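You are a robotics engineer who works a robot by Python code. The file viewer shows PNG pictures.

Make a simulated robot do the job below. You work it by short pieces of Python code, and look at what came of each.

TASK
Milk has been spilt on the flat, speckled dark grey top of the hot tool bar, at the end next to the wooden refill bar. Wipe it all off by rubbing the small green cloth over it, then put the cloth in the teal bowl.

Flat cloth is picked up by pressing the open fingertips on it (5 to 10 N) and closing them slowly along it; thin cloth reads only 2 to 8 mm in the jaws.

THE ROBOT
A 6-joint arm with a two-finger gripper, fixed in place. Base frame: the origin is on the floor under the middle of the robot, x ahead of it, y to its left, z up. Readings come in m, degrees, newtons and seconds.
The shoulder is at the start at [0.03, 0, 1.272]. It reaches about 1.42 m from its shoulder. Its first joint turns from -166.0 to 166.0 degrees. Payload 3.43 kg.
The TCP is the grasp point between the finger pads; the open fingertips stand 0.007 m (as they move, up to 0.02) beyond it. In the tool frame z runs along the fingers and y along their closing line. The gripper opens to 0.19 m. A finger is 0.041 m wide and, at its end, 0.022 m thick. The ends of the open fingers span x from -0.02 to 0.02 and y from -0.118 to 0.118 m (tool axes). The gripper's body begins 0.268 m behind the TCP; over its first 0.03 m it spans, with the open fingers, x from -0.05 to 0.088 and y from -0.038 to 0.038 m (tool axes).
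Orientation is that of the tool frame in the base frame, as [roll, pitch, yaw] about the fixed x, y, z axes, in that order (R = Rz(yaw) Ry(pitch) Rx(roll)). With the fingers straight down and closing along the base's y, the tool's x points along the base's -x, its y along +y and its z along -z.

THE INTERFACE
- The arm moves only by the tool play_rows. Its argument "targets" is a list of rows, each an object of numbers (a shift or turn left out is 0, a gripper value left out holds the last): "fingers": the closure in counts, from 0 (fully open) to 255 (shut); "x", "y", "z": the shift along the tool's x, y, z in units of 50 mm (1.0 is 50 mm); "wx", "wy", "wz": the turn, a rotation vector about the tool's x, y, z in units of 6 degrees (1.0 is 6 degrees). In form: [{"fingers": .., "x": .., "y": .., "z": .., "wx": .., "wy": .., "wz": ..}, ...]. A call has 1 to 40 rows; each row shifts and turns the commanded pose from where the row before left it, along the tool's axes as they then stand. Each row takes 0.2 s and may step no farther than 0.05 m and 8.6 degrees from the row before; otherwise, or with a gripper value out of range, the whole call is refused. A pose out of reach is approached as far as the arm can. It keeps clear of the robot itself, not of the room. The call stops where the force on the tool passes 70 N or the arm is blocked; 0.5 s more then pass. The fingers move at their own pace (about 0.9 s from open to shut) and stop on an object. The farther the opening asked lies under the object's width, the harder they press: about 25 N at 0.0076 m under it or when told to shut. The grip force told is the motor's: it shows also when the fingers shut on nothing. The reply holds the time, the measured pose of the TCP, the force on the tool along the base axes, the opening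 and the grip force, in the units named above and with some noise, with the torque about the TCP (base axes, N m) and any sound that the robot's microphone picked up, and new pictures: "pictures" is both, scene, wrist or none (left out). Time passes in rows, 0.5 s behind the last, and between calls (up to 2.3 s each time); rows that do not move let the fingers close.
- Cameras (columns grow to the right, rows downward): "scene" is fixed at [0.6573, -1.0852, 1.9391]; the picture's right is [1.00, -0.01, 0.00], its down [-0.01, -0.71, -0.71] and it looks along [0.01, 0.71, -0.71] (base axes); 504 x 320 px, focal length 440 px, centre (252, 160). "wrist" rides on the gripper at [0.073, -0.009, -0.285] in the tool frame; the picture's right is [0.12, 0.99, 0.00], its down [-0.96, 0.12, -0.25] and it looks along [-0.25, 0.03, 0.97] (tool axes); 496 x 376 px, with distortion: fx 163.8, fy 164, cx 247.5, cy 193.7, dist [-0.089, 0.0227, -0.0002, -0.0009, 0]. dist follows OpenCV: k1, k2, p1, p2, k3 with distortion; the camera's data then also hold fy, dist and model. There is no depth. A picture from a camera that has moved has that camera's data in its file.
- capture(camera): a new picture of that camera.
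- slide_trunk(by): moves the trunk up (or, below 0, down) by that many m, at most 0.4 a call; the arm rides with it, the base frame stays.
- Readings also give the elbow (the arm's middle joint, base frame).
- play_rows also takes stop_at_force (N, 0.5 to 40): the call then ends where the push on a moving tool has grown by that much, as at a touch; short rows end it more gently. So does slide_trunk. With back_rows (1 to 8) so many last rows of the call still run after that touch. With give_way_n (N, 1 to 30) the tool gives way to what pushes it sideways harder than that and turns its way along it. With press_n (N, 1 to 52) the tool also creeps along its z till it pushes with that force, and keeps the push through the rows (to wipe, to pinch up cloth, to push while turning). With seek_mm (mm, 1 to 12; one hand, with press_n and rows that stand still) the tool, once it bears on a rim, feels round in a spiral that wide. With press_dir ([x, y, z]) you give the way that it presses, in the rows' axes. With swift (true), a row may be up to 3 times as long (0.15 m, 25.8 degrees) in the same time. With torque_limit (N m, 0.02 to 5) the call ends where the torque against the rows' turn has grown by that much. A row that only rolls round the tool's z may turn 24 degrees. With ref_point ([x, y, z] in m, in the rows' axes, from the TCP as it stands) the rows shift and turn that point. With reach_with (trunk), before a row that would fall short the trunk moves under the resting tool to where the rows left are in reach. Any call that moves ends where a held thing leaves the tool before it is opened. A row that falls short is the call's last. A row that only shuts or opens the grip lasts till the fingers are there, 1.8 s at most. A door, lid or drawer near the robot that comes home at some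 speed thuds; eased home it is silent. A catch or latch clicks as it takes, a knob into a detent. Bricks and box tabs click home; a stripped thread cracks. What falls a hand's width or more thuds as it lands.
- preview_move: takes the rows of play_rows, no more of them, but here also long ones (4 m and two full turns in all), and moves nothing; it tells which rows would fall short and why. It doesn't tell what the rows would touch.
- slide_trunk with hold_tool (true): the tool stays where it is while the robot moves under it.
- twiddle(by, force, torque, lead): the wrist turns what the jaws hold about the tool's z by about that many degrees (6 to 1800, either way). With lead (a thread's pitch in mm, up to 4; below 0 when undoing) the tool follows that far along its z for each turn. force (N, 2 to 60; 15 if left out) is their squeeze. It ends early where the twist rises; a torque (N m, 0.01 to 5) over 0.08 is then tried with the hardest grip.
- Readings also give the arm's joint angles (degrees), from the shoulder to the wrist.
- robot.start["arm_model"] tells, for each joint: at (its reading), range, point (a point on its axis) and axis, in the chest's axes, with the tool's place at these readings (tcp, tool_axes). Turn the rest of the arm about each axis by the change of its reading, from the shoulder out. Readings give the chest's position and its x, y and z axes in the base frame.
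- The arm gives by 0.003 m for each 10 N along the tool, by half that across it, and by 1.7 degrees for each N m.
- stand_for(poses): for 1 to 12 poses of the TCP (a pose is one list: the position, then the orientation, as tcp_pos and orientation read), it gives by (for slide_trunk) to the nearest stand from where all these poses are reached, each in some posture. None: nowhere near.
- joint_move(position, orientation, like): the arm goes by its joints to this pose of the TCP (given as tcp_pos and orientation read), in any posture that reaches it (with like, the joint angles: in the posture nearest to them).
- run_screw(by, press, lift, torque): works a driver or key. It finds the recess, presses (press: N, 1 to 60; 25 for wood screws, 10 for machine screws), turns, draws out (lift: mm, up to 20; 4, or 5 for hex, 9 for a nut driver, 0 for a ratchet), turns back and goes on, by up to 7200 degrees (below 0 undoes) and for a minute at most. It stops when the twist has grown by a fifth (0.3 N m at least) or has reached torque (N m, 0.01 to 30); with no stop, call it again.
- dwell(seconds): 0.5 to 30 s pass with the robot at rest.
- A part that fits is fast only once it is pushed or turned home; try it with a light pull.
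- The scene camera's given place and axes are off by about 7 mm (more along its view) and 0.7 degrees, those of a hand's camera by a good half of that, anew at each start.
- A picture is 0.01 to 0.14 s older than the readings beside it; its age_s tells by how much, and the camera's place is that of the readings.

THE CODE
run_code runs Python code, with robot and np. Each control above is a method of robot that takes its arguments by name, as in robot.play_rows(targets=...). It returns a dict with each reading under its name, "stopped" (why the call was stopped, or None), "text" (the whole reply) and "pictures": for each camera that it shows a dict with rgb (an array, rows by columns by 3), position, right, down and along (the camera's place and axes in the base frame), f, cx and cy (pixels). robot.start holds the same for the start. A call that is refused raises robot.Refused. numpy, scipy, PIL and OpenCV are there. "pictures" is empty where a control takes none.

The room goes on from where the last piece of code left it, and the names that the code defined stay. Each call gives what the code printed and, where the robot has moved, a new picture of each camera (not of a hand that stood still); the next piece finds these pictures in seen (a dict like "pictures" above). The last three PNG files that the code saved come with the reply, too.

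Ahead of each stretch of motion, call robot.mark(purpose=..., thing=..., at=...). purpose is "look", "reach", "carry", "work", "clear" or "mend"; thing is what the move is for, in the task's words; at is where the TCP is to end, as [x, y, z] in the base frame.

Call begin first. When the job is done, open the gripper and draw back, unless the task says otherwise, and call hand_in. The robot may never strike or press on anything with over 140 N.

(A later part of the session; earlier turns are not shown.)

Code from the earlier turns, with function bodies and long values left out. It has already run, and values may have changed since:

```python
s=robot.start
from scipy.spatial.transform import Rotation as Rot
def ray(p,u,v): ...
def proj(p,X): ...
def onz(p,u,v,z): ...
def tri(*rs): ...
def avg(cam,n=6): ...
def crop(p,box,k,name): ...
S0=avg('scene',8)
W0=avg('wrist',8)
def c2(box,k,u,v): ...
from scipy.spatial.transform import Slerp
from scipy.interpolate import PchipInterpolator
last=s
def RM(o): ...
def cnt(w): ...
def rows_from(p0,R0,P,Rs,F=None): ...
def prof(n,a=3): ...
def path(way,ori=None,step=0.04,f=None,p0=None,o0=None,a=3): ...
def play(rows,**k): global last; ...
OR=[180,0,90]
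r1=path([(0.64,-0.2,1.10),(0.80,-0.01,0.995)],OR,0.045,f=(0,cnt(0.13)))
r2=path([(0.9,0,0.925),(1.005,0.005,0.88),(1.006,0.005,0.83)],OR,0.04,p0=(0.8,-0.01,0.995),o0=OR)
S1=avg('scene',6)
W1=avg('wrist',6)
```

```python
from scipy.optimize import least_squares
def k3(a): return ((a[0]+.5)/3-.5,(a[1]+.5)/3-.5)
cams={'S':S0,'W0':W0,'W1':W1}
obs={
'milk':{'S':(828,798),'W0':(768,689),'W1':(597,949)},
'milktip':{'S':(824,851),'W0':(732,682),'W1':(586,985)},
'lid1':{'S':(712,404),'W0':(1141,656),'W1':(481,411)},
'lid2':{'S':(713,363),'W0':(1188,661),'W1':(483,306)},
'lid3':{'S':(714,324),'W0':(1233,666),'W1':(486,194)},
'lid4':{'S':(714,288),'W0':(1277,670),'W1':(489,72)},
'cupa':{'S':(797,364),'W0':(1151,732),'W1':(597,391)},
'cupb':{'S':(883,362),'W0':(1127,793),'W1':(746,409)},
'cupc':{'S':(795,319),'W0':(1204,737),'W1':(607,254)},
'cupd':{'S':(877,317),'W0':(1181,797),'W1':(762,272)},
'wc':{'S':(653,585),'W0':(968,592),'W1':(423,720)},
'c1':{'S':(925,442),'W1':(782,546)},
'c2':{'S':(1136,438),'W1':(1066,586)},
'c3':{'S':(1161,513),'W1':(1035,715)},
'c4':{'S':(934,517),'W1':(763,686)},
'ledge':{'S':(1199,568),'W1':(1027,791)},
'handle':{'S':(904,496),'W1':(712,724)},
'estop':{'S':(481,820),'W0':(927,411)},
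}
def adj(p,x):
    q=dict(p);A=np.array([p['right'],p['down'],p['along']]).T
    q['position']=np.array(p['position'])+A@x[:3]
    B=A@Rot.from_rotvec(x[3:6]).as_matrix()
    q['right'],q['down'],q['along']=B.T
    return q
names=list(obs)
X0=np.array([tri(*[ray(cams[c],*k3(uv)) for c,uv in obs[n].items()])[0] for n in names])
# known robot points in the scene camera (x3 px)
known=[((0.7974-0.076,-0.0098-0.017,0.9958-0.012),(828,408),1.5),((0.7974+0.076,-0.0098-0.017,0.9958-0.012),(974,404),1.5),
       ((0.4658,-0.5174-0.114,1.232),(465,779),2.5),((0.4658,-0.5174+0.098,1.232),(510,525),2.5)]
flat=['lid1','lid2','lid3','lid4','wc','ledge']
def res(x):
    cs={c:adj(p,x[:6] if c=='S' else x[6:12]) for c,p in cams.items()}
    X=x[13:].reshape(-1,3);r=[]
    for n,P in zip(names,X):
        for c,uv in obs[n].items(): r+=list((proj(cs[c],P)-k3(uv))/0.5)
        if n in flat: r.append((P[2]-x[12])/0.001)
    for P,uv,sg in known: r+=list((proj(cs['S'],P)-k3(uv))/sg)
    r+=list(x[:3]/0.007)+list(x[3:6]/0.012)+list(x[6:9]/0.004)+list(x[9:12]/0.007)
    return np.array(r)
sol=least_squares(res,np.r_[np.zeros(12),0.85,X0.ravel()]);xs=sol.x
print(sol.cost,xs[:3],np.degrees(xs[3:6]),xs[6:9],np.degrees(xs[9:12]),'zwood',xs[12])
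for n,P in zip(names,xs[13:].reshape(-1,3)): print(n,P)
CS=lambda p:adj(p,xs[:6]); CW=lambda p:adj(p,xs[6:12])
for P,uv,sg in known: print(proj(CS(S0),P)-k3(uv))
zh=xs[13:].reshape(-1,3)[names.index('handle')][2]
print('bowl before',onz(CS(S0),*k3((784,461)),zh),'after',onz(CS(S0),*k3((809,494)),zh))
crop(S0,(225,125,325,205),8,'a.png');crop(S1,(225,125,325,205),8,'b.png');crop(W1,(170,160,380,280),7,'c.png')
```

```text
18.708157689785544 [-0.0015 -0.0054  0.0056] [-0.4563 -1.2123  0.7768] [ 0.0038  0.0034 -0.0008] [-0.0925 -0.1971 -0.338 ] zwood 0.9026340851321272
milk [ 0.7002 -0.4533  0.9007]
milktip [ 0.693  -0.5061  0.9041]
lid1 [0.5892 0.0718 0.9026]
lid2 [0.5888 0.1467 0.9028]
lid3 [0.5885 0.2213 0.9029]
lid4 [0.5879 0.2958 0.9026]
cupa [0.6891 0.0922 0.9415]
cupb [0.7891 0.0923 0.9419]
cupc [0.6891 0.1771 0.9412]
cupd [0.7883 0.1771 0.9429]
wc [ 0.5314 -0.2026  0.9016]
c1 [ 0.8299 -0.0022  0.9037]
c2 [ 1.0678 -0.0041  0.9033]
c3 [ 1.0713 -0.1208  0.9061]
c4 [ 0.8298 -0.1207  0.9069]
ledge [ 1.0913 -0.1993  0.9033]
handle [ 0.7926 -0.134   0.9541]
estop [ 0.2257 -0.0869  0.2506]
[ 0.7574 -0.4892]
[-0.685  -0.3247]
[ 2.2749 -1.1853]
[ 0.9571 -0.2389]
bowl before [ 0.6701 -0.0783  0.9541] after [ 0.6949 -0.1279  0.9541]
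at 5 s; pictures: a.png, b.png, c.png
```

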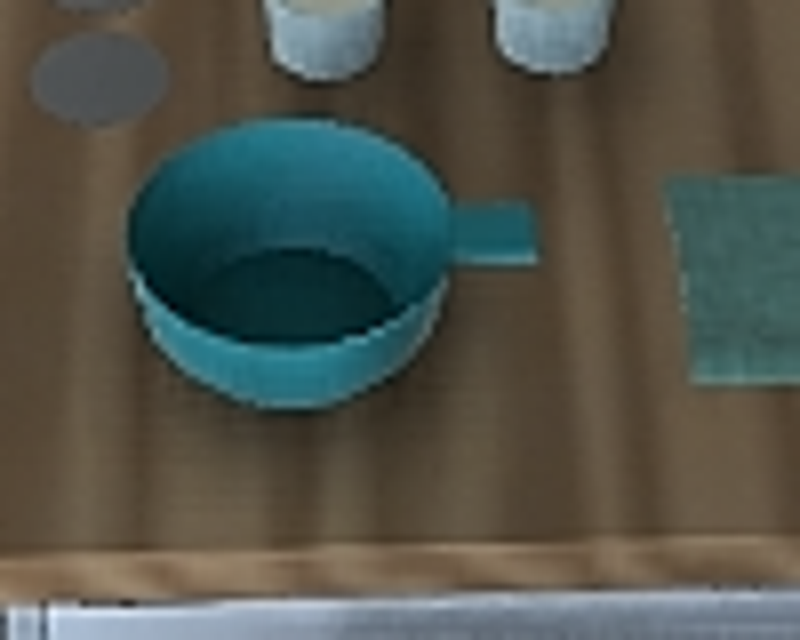

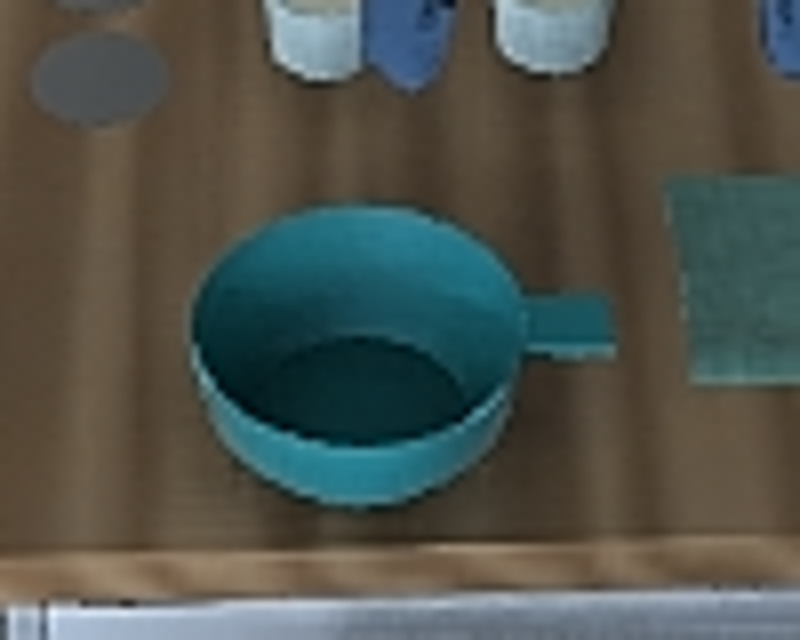

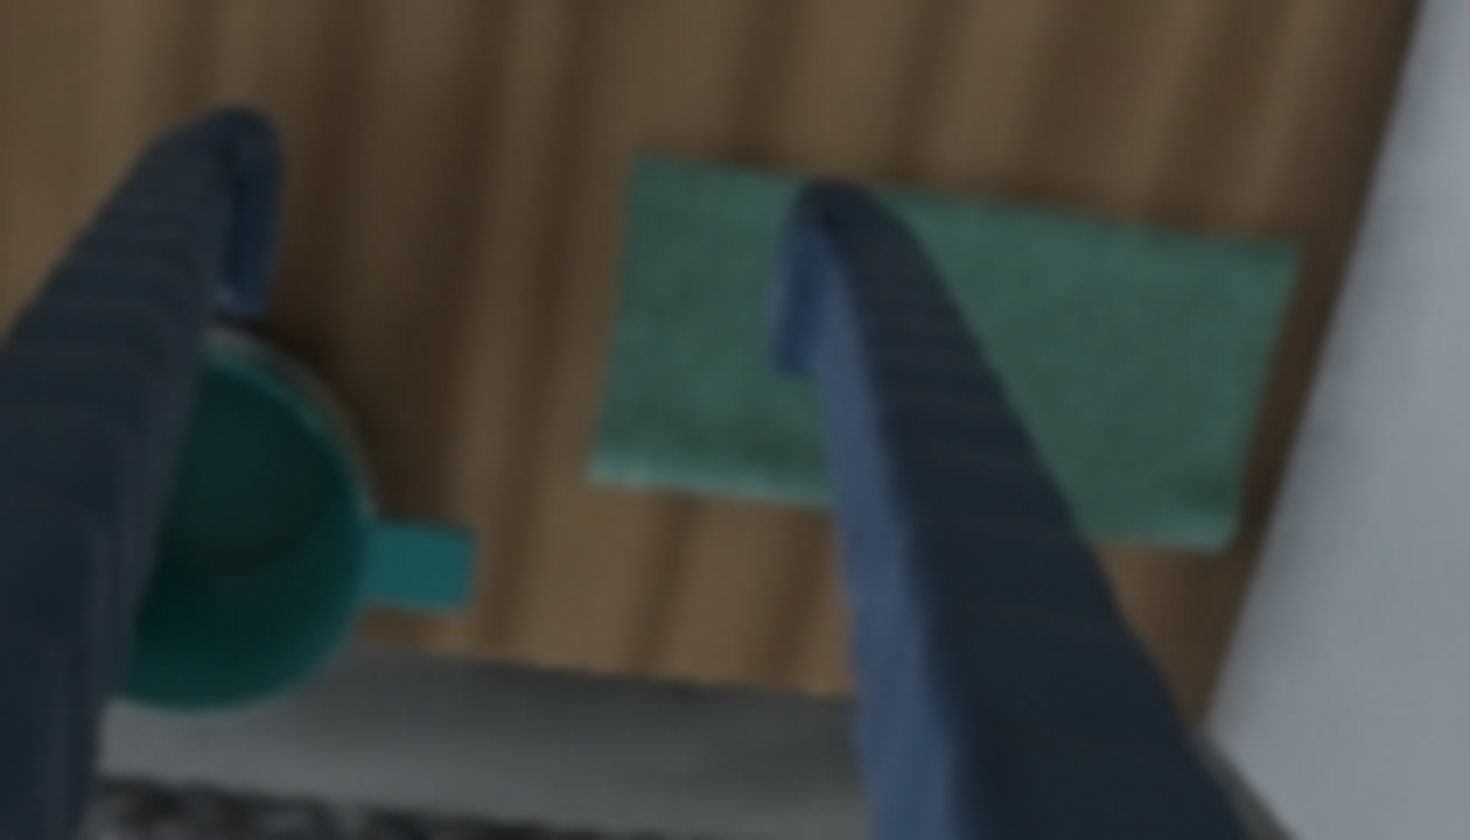

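```python
Sc=CS(S1);Wc=CW(W1);W0c=CW(W0)
print('gc',onz(Sc,*c2((200,80),6,97,858),0.9),onz(Sc,*c2((200,80),6,810,835),0.9))
for z in (1.35,1.40,1.45,1.48,1.50,1.52):
    a=onz(Sc,376.4,48.6,z);b=onz(Sc,360.3,8.7,z);o,d=ray(Sc,359.3,17.4);bb=o+d*(b[1]-o[1])/d[1]
    print(z,'near',a,'far',b,'far bottom',bb)
print('ledge top',tri(ray(Wc,*k3((1172,966))),(np.array([1.0913,-0.1993,0.9]),np.array([0,0,1.]))))
zt=tri(ray(Wc,*k3((1172,966))),(np.array([1.0913,-0.1993,0.9]),np.array([0,0,1.])))[0][2]
print('wall',onz(Wc,*k3((1266,975)),zt))
milk=np.array([onz(Sc,*c2((200,180),6,*uv),0.901) for uv in [(340,522),(348,485),(430,432),(535,427),(565,495),(525,578),(445,622),(375,575)]]);print(milk)
print('head base',[onz(Sc,*c2((200,180),6,*uv),0.905) for uv in [(785,575),(970,752)]], [onz(W0c,*c2((190,170),6,*uv),0.91) for uv in [(300,525),(205,590),(388,610)]])
for z in (1.1,1.15,1.2): print('head left/right',z,onz(Sc,*c2((200,180),6,820,260),z),onz(Sc,*c2((200,180),6,1267,330),z))
```

```text
gc [ 0.5321 -0.3065  0.9   ] [ 0.8787 -0.3024  0.9   ]
1.35 near [ 0.9586 -0.1209  1.35  ] far [0.9571 0.0888 1.35  ] far bottom [0.9582 0.0888 1.3238]
1.4 near [ 0.9329 -0.2021  1.4   ] far [ 0.9315 -0.0102  1.4   ] far bottom [ 0.9325 -0.0102  1.376 ]
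1.45 near [ 0.9072 -0.2833  1.45  ] far [ 0.9059 -0.1092  1.45  ] far bottom [ 0.9069 -0.1092  1.4282]
1.48 near [ 0.8918 -0.332   1.48  ] far [ 0.8906 -0.1686  1.48  ] far bottom [ 0.8915 -0.1686  1.4596]
1.5 near [ 0.8815 -0.3645  1.5   ] far [ 0.8804 -0.2082  1.5   ] far bottom [ 0.8812 -0.2082  1.4804]
1.52 near [ 0.8712 -0.397   1.52  ] far [ 0.8701 -0.2478  1.52  ] far bottom [ 0.8709 -0.2478  1.5013]
ledge top (array([ 1.0913, -0.1993,  1.0715]), [6.284991724935304e-05, 6.284991724942639e-05])
wall [ 1.1517 -0.1991  1.0715]
[[ 0.6478 -0.4554  0.901 ]
 [ 0.6517 -0.4366  0.901 ]
 [ 0.6898 -0.4097  0.901 ]
 [ 0.7379 -0.4083  0.901 ]
 [ 0.7489 -0.4441  0.901 ]
 [ 0.7283 -0.4851  0.901 ]
 [ 0.6924 -0.5055  0.901 ]
 [ 0.6627 -0.4821  0.901 ]]
head base [array([ 0.841 , -0.4886,  0.905 ]), array([ 0.9061, -0.5717,  0.905 ])] [array([ 0.8366, -0.5042,  0.91  ]), array([ 0.9026, -0.5679,  0.91  ]), array([ 0.9027, -0.4309,  0.91  ])]
head left/right 1.1 [ 0.838  -0.4637  1.1   ] [ 1.0016 -0.5009  1.1   ]
head left/right 1.15 [ 0.8272 -0.5003  1.15  ] [ 0.981  -0.5352  1.15  ]
head left/right 1.2 [ 0.8163 -0.5369  1.2   ] [ 0.9604 -0.5696  1.2   ]
at 5 s; pictures: none, as the robot has not moved
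```

```python
robot.mark(purpose='reach',thing='small green cloth',at=[0.95,-0.064,0.933])
r=path([(0.83,-0.024,0.958),(0.88,-0.045,0.941),(0.95,-0.064,0.933)],OR,0.025,f=(cnt(0.13),cnt(0.11)),a=2.5)
print(len(r))
play(r)
S2=avg('scene',4);W2=avg('wrist',4)
crop(S2,(220,0,460,200),5,'a.png');crop(W2,(130,110,380,280),6,'b.png')
```

```text
10
clock: 7.4
tcp_pos: [0.9511, -0.0642, 0.934]
orientation: [180.0, 0.1, 90.1]
force: [-0.1, -0.1, -0.4]
moment: [0.05, 0.01, -0.03]
gripper_width: 0.1107
grasp_force: 0.0
joint angles: [3.9, 60.9, 0.0, 56.6, -0.1, 62.4, 86.0]
elbow: [0.5487, -0.0355, 1.5114]
joints allow a turn about the tool's z of: [80.0, -250.0]
trunk travel left (down, up): [-0.249, 0.191]
chest position: [0.0021, 0.0007, 1.2715]
chest axes: [[1.0, 0.0, -0.0013], [0.0, 1.0, 0.0], [0.0013, 0.0, 1.0]]
at 7 s; pictures: scene, wrist, a.png, b.png
```

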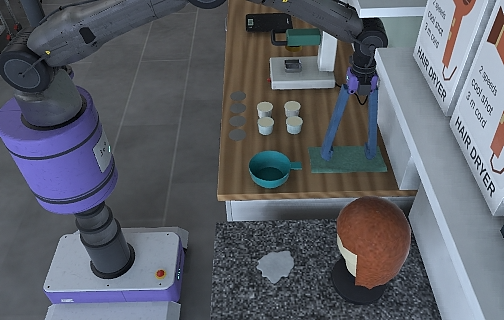

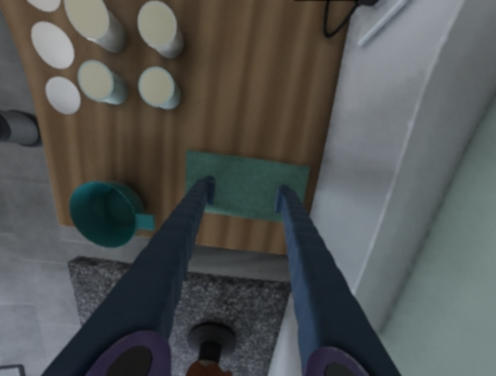

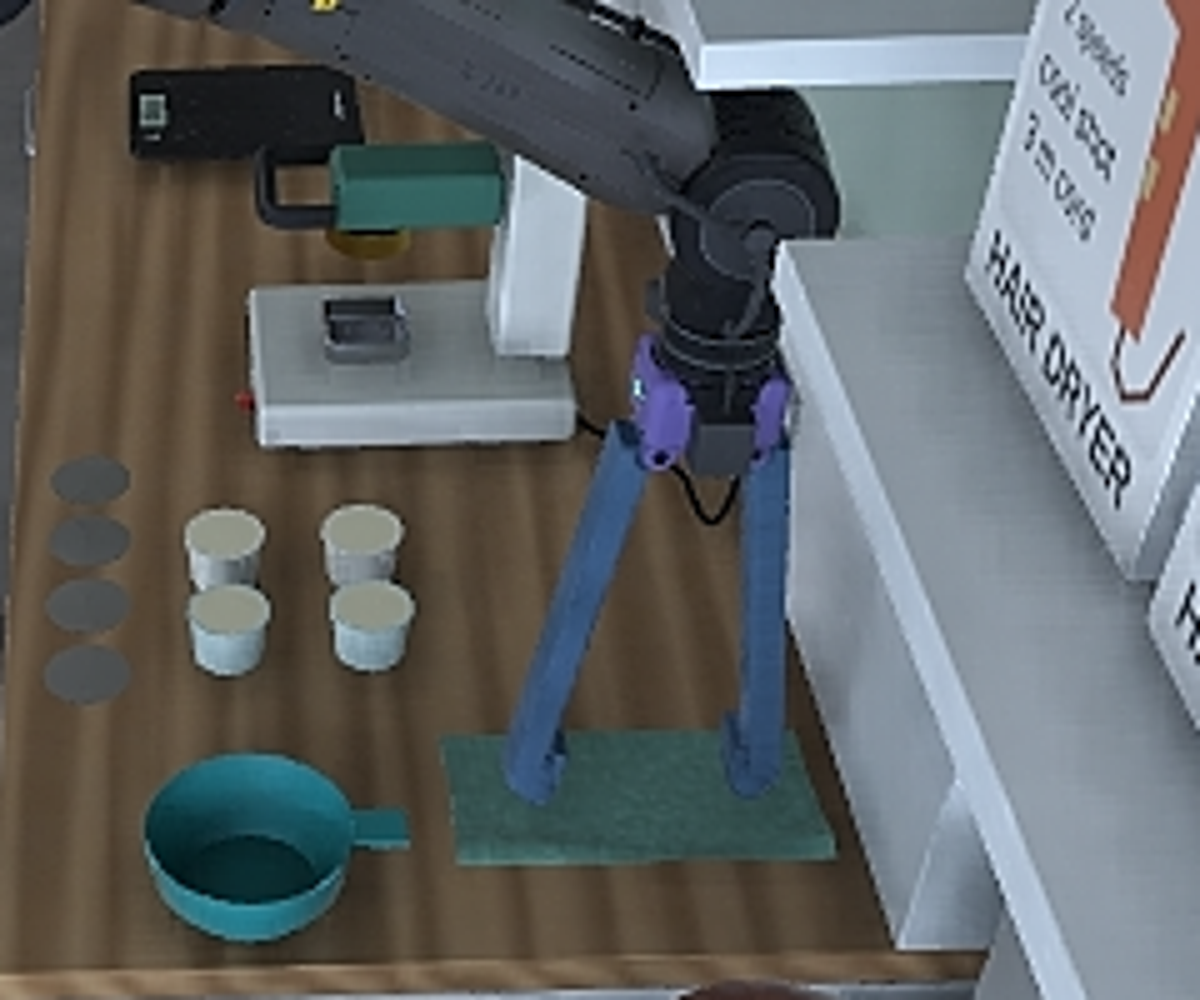

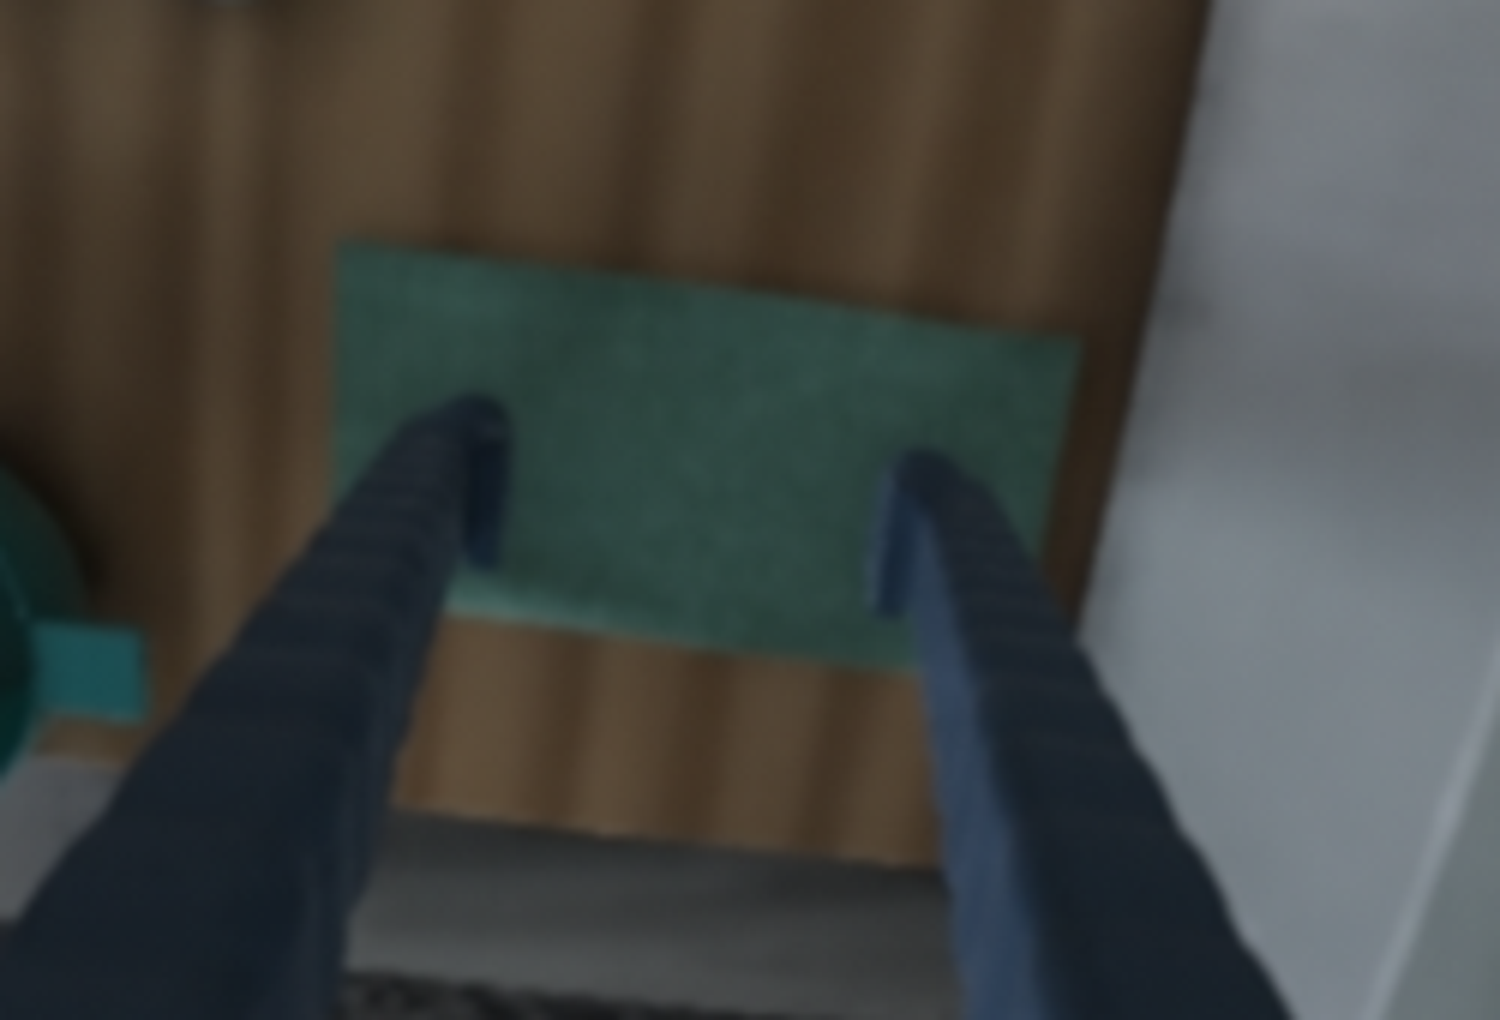

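```python
robot.mark(purpose='reach',thing='small green cloth',at=[0.951,-0.064,0.918])
play([dict(z=0.1)]*7,stop_at_force=3)
if last['stopped']:
    f0=cnt(0.11)
    rows=[dict()]*2+[dict(fingers=float(round(f))) for f in np.linspace(f0,255,17)[1:]]+[dict(fingers=255)]*2
    play(rows,press_n=8)
S3=avg('scene',4);W3=avg('wrist',4)
crop(S3,(280,100,420,200),8,'a.png');crop(W3,(170,130,330,260),7,'b.png')
```

```text
clock: 8.9
tcp_pos: [0.9516, -0.0629, 0.9184]
orientation: [179.9, 0.1, 90.1]
force: [0.3, -0.1, 1.0]
moment: [0.0, 0.07, -0.01]
gripper_width: 0.1107
grasp_force: 0.1
joint angles: [3.9, 61.6, 0.0, 57.2, -0.1, 61.0, 86.1]
elbow: [0.5519, -0.0368, 1.5023]
joints allow a turn about the tool's z of: [80.0, -250.0]
trunk travel left (down, up): [-0.249, 0.191]
chest position: [0.0021, 0.0008, 1.2715]
chest axes: [[1.0, 0.0, -0.0012], [0.0, 1.0, 0.0], [0.0012, 0.0, 1.0]]
stopped in row 5: the force on the tool changed by as much as was asked; the commanded pose now lies on the row's line, as far along as the tool got
clock: 18.4
tcp_pos: [0.9515, -0.0632, 0.9217]
orientation: [179.9, 0.0, 89.7]
force: [-0.5, 0.3, 8.3]
mean force: [-0.35, 0.11, 7.98]
moment: [0.02, 0.02, 0.01]
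gripper_width: 0.0064
grasp_force: 7.2
joint angles: [3.9, 61.7, 0.0, 56.5, 0.0, 61.7, 86.4]
elbow: [0.5525, -0.0358, 1.5027]
joints allow a turn about the tool's z of: [80.0, -250.0]
trunk travel left (down, up): [-0.249, 0.191]
chest position: [0.001, 0.0, 1.2708]
chest axes: [[1.0, 0.0, -0.0008], [0.0, 1.0, 0.0], [0.0008, 0.0, 1.0]]
at 18 s; pictures: scene, wrist, a.png, b.png
```

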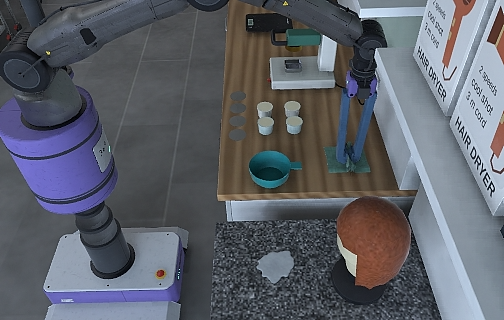

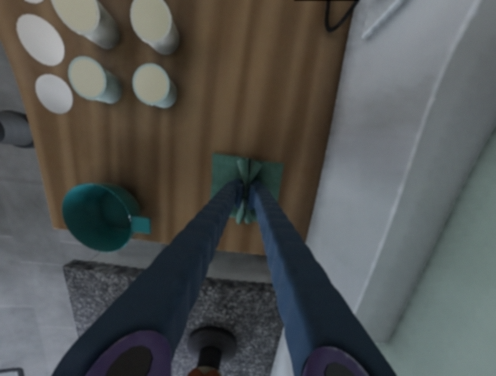

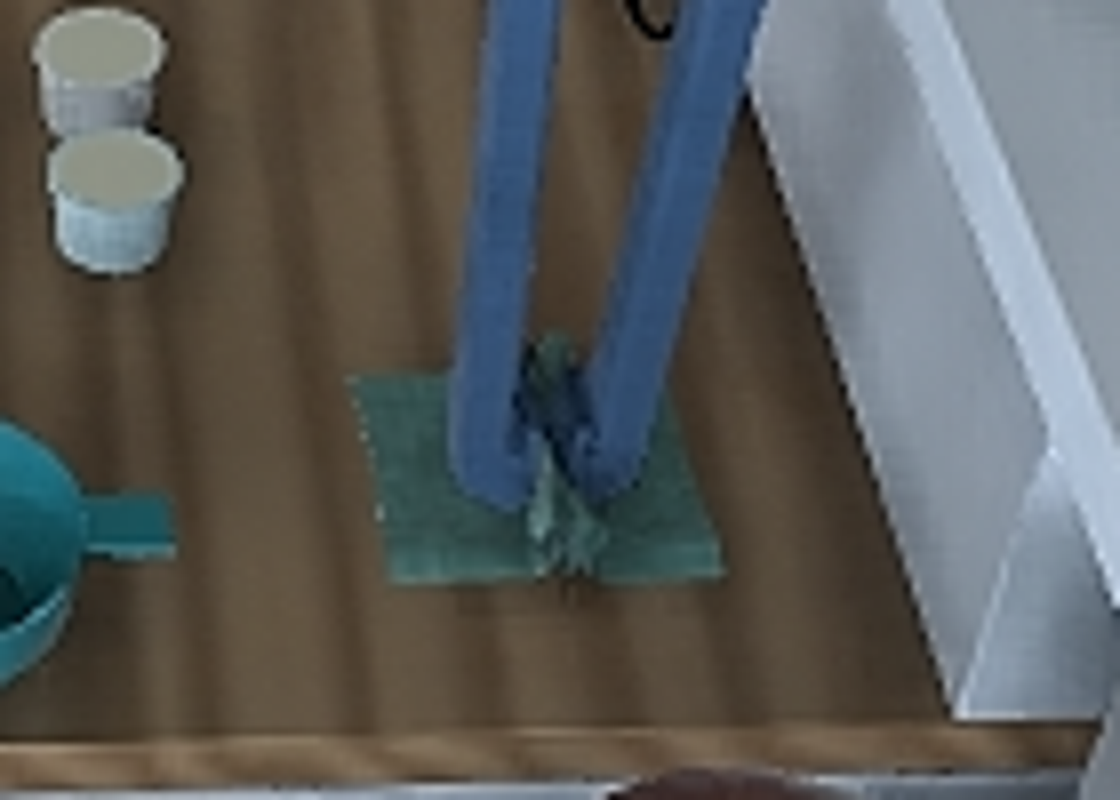

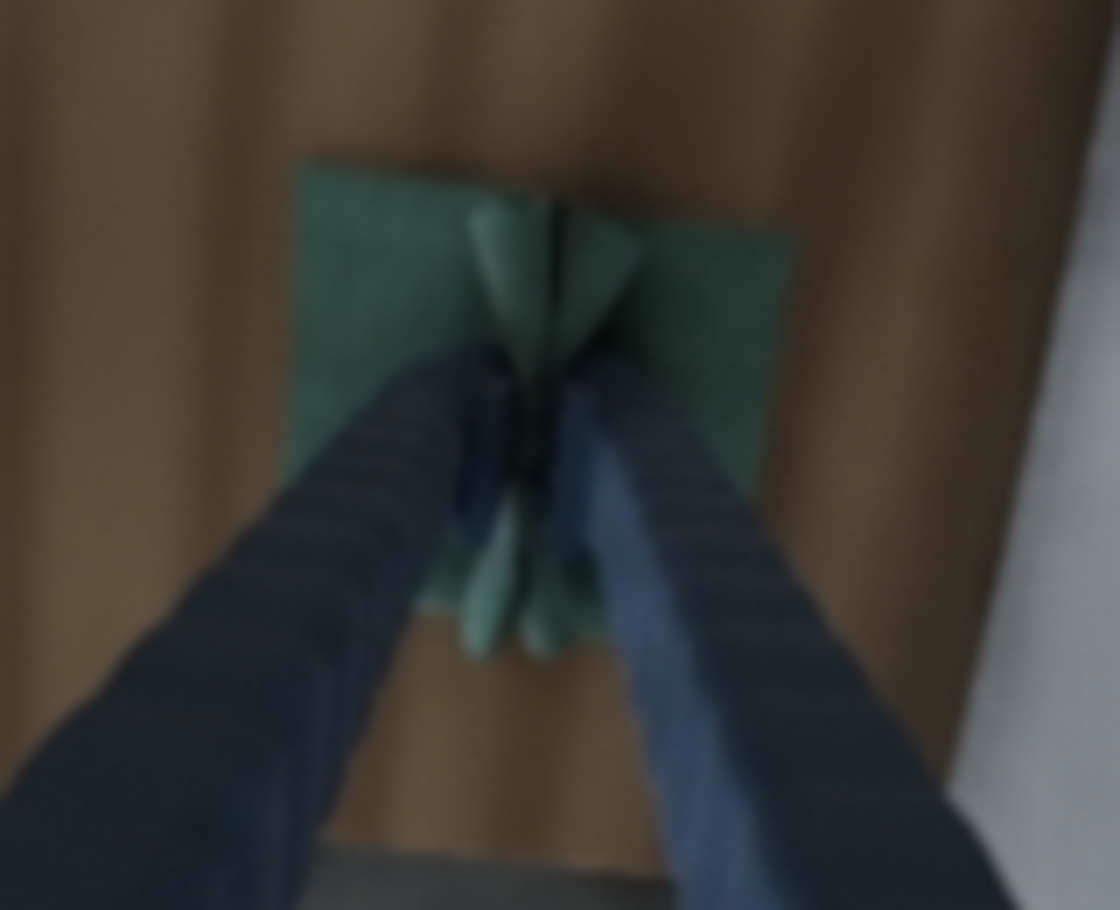

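```python
robot.mark(purpose='carry',thing='small green cloth',at=[0.63,-0.41,1.015])
r=path([(0.935,-0.062,0.937),(0.87,-0.052,0.962),(0.815,-0.048,1.005),(0.775,-0.075,1.065),(0.69,-0.24,1.075),(0.63,-0.41,1.015)],OR,0.036,f=(255,255),a=4)
print(len(r),robot.preview_move(targets=r)['text'])
play(r)
S4=avg('scene',4);W4=avg('wrist',4)
crop(S4,(190,150,430,320),6,'a.png');crop(W4,(150,120,420,320),5,'b.png')
```

```text
21 every row is in reach
clock: 23.2
tcp_pos: [0.6306, -0.4116, 1.0094]
orientation: [-180.0, -0.2, 90.3]
force: [0.3, 0.1, 0.0]
moment: [0.01, 0.04, -0.02]
gripper_width: 0.0064
grasp_force: 6.8
joint angles: [34.6, 38.2, 0.0, 95.9, 0.3, 46.0, 54.9]
elbow: [0.3479, -0.2207, 1.6917]
joints allow a turn about the tool's z of: [110.0, -220.0]
trunk travel left (down, up): [-0.249, 0.191]
chest position: [0.0011, 0.0, 1.2708]
chest axes: [[1.0, 0.0, -0.0009], [0.0, 1.0, 0.0], [0.0009, 0.0, 1.0]]
at 24 s; pictures: scene, wrist, a.png, b.png
```

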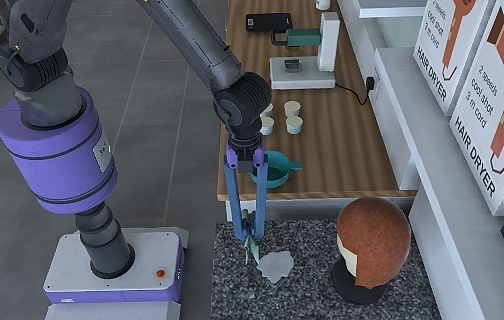

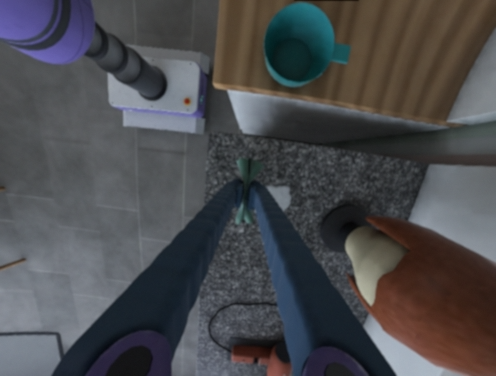

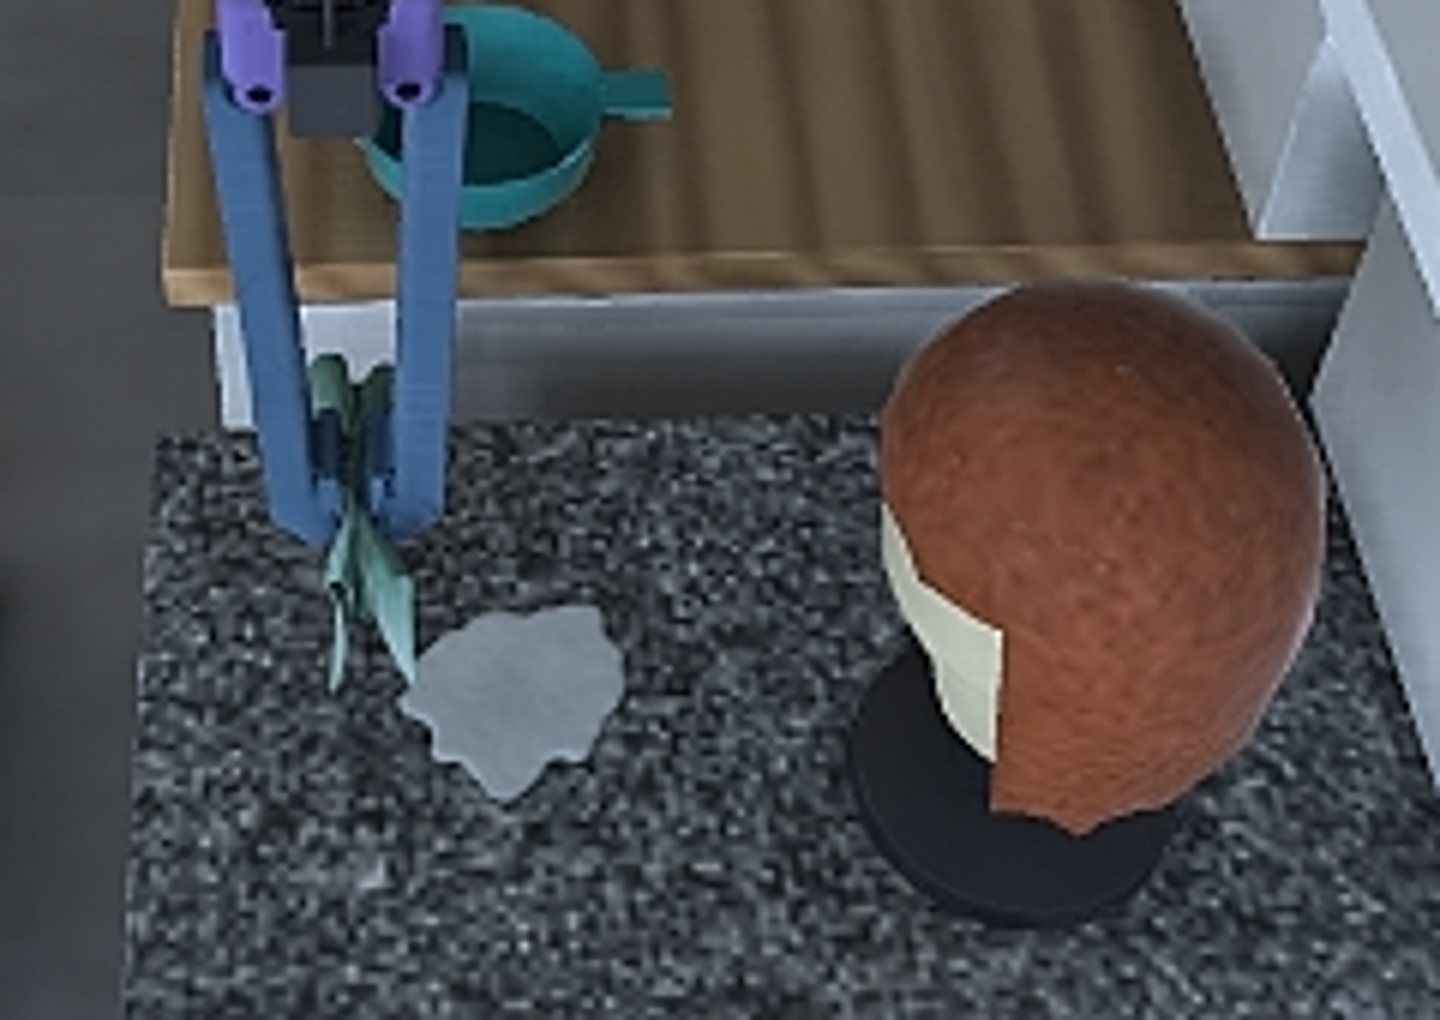

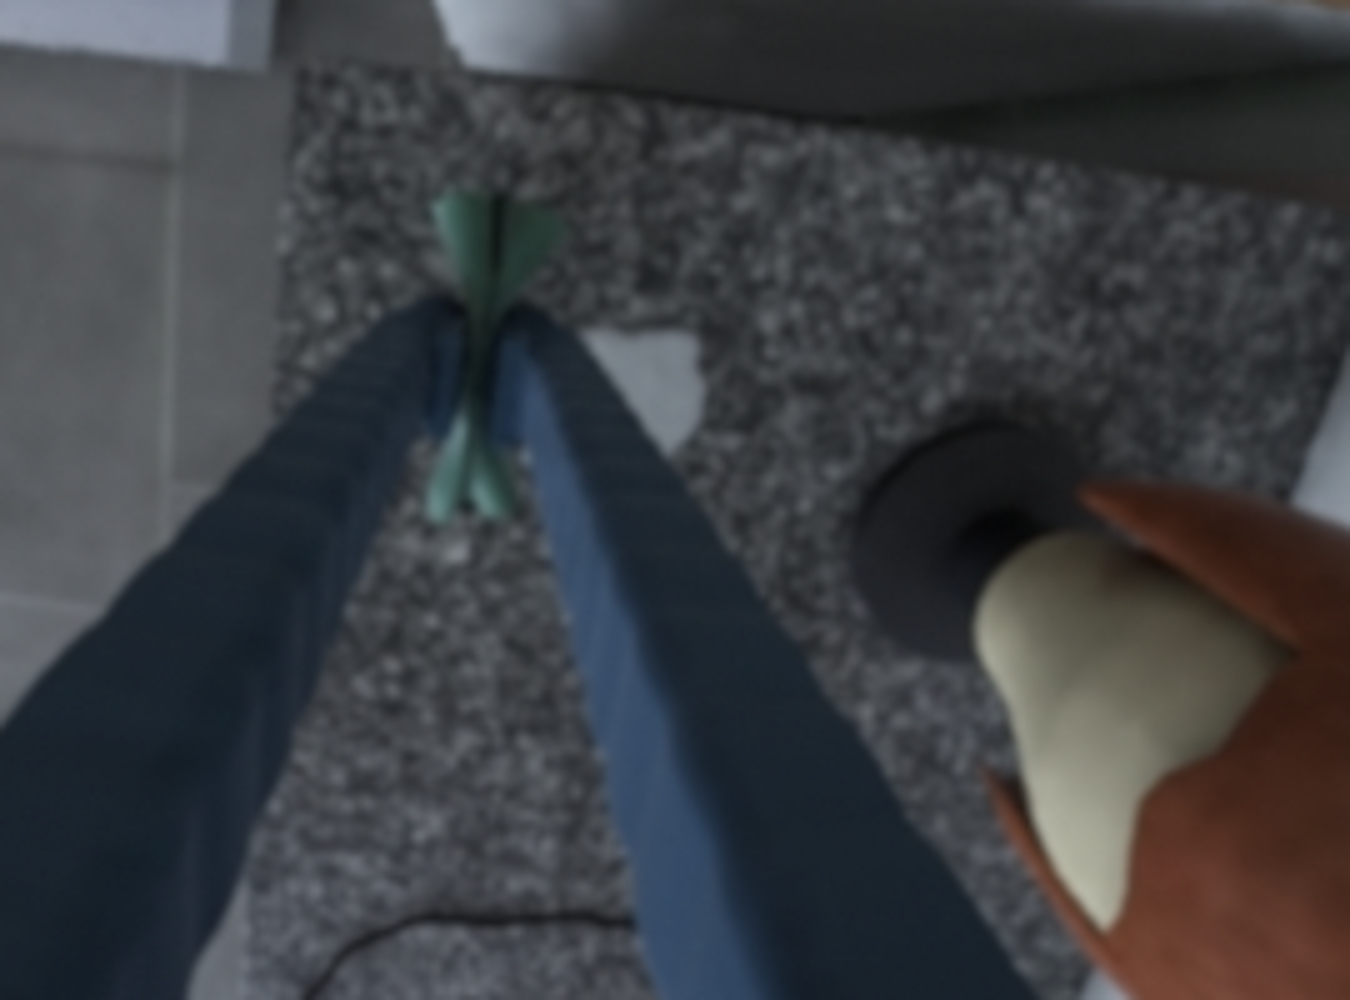

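```python
robot.mark(purpose='work',thing='milk on the hot tool bar',at=[0.636,-0.416,0.922])
play(path([(0.636,-0.416,0.938)],OR,0.018,a=2))
play([dict(z=0.1)]*6,stop_at_force=4)
S5=avg('scene',4);W5=avg('wrist',4)
crop(S5,(200,200,340,310),8,'a.png');crop(W5,(170,130,330,260),7,'b.png')
```

```text
clock: 25.2
tcp_pos: [0.6361, -0.4156, 0.9379]
orientation: [179.7, 0.2, 89.8]
force: [1.0, 0.0, 0.7]
moment: [0.02, 0.01, 0.02]
gripper_width: 0.0064
grasp_force: 6.6
joint angles: [34.5, 43.2, 0.0, 97.2, 0.0, 39.3, 55.7]
elbow: [0.3779, -0.2416, 1.659]
joints allow a turn about the tool's z of: [110.0, -220.0]
trunk travel left (down, up): [-0.249, 0.191]
chest position: [0.0009, -0.0001, 1.2708]
chest axes: [[1.0, 0.0, -0.0007], [0.0, 1.0, 0.0], [0.0007, 0.0, 1.0]]
clock: 26.6
tcp_pos: [0.6357, -0.416, 0.926]
orientation: [179.7, 0.2, 89.7]
force: [0.6, -0.2, 1.1]
moment: [0.01, -0.03, 0.0]
gripper_width: 0.0064
grasp_force: 6.9
joint angles: [34.6, 44.0, 0.0, 97.5, 0.0, 38.1, 55.6]
elbow: [0.382, -0.2428, 1.6518]
joints allow a turn about the tool's z of: [110.0, -220.0]
trunk travel left (down, up): [-0.249, 0.191]
chest position: [0.0009, 0.0, 1.2708]
chest axes: [[1.0, 0.0, -0.0007], [0.0, 1.0, 0.0], [0.0007, 0.0, 1.0]]
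stopped in row 5: the force on the tool changed by as much as was asked; the commanded pose now lies on the row's line, as far along as the tool got
at 27 s; pictures: scene, wrist, a.png, b.png
```

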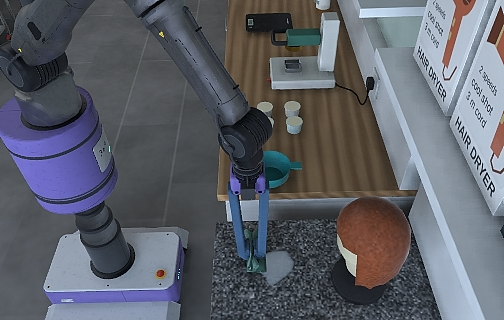

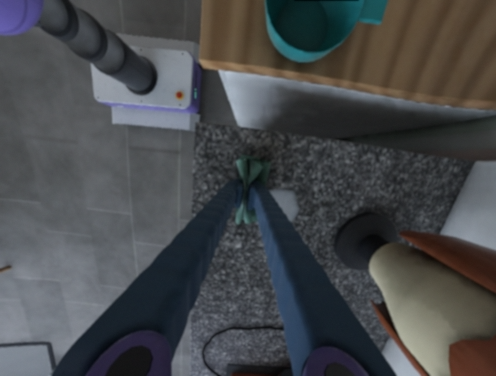

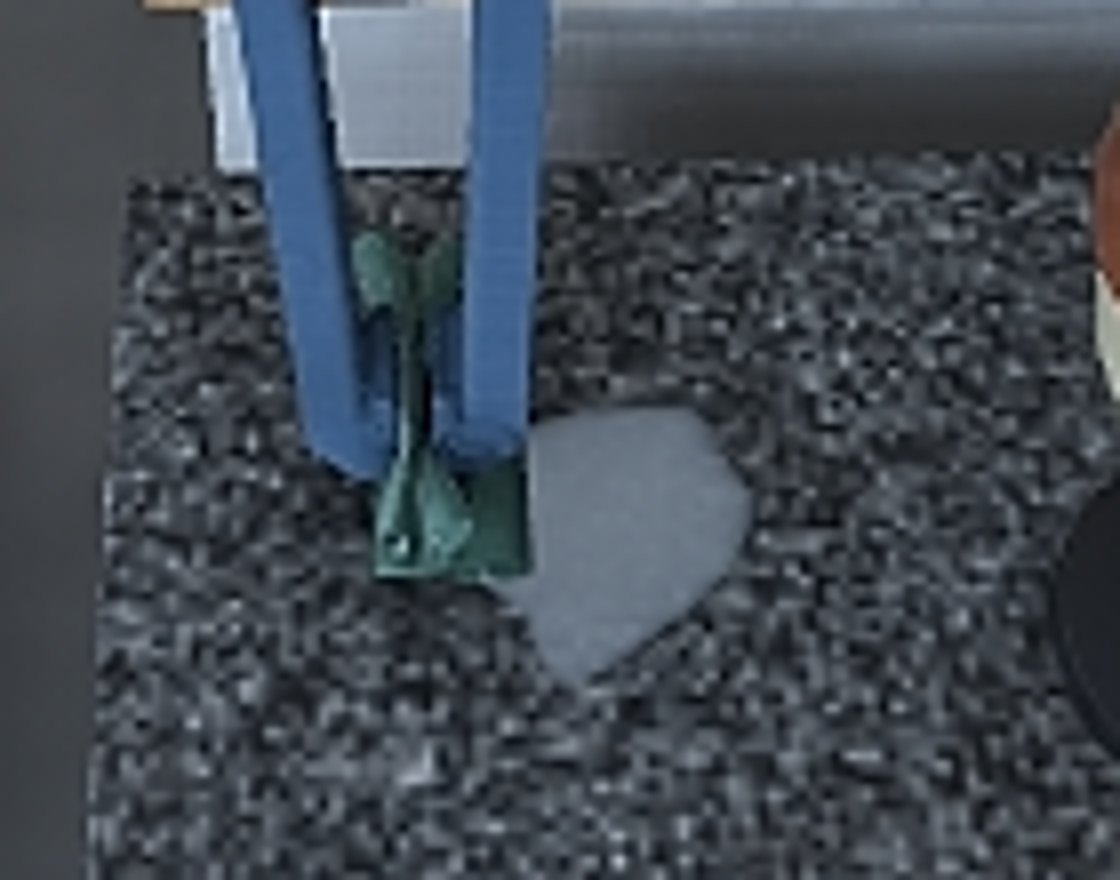

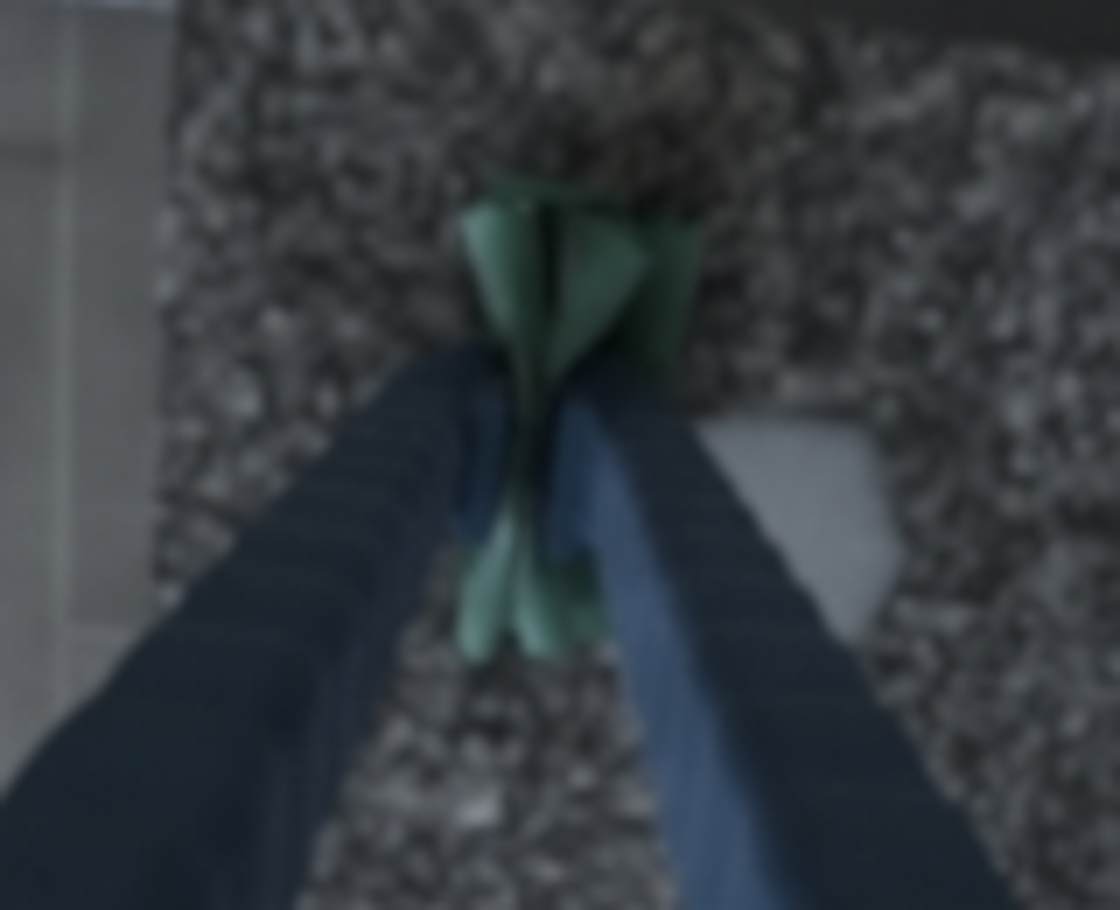

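```python
robot.mark(purpose='work',thing='milk on the hot tool bar',at=[0.61,-0.498,0.925])
z=last['tcp_pos'][2]
way=[(0.742,-0.416),(0.757,-0.430),(0.742,-0.444),(0.63,-0.444),(0.616,-0.458),(0.63,-0.472),(0.738,-0.472),(0.751,-0.485),(0.738,-0.498),(0.61,-0.498)]
r=[dict()]*2+path([(x,y,z) for x,y in way],OR,0.017,a=2)
print(len(r))
assert len(r)<=40
play(r,press_n=8)
S6=avg('scene',8);W6=avg('wrist',6)
crop(S6,(200,200,340,320),8,'a.png');crop(W6,(190,100,380,260),6,'b.png')
```

```text
38
clock: 34.6
tcp_pos: [0.6121, -0.4982, 0.9233]
orientation: [179.6, -0.2, 89.9]
force: [2.9, 0.1, 6.8]
moment: [0.04, -0.1, 0.0]
gripper_width: 0.0064
grasp_force: 6.7
joint angles: [40.7, 46.6, 0.0, 91.6, 0.5, 41.6, 49.0]
elbow: [0.3677, -0.2942, 1.6319]
joints allow a turn about the tool's z of: [120.0, -220.0]
trunk travel left (down, up): [-0.249, 0.191]
chest position: [0.0009, 0.0001, 1.2708]
chest axes: [[1.0, 0.0, -0.0007], [0.0, 1.0, -0.0001], [0.0007, 0.0001, 1.0]]
at 35 s; pictures: scene, wrist, a.png, b.png
```

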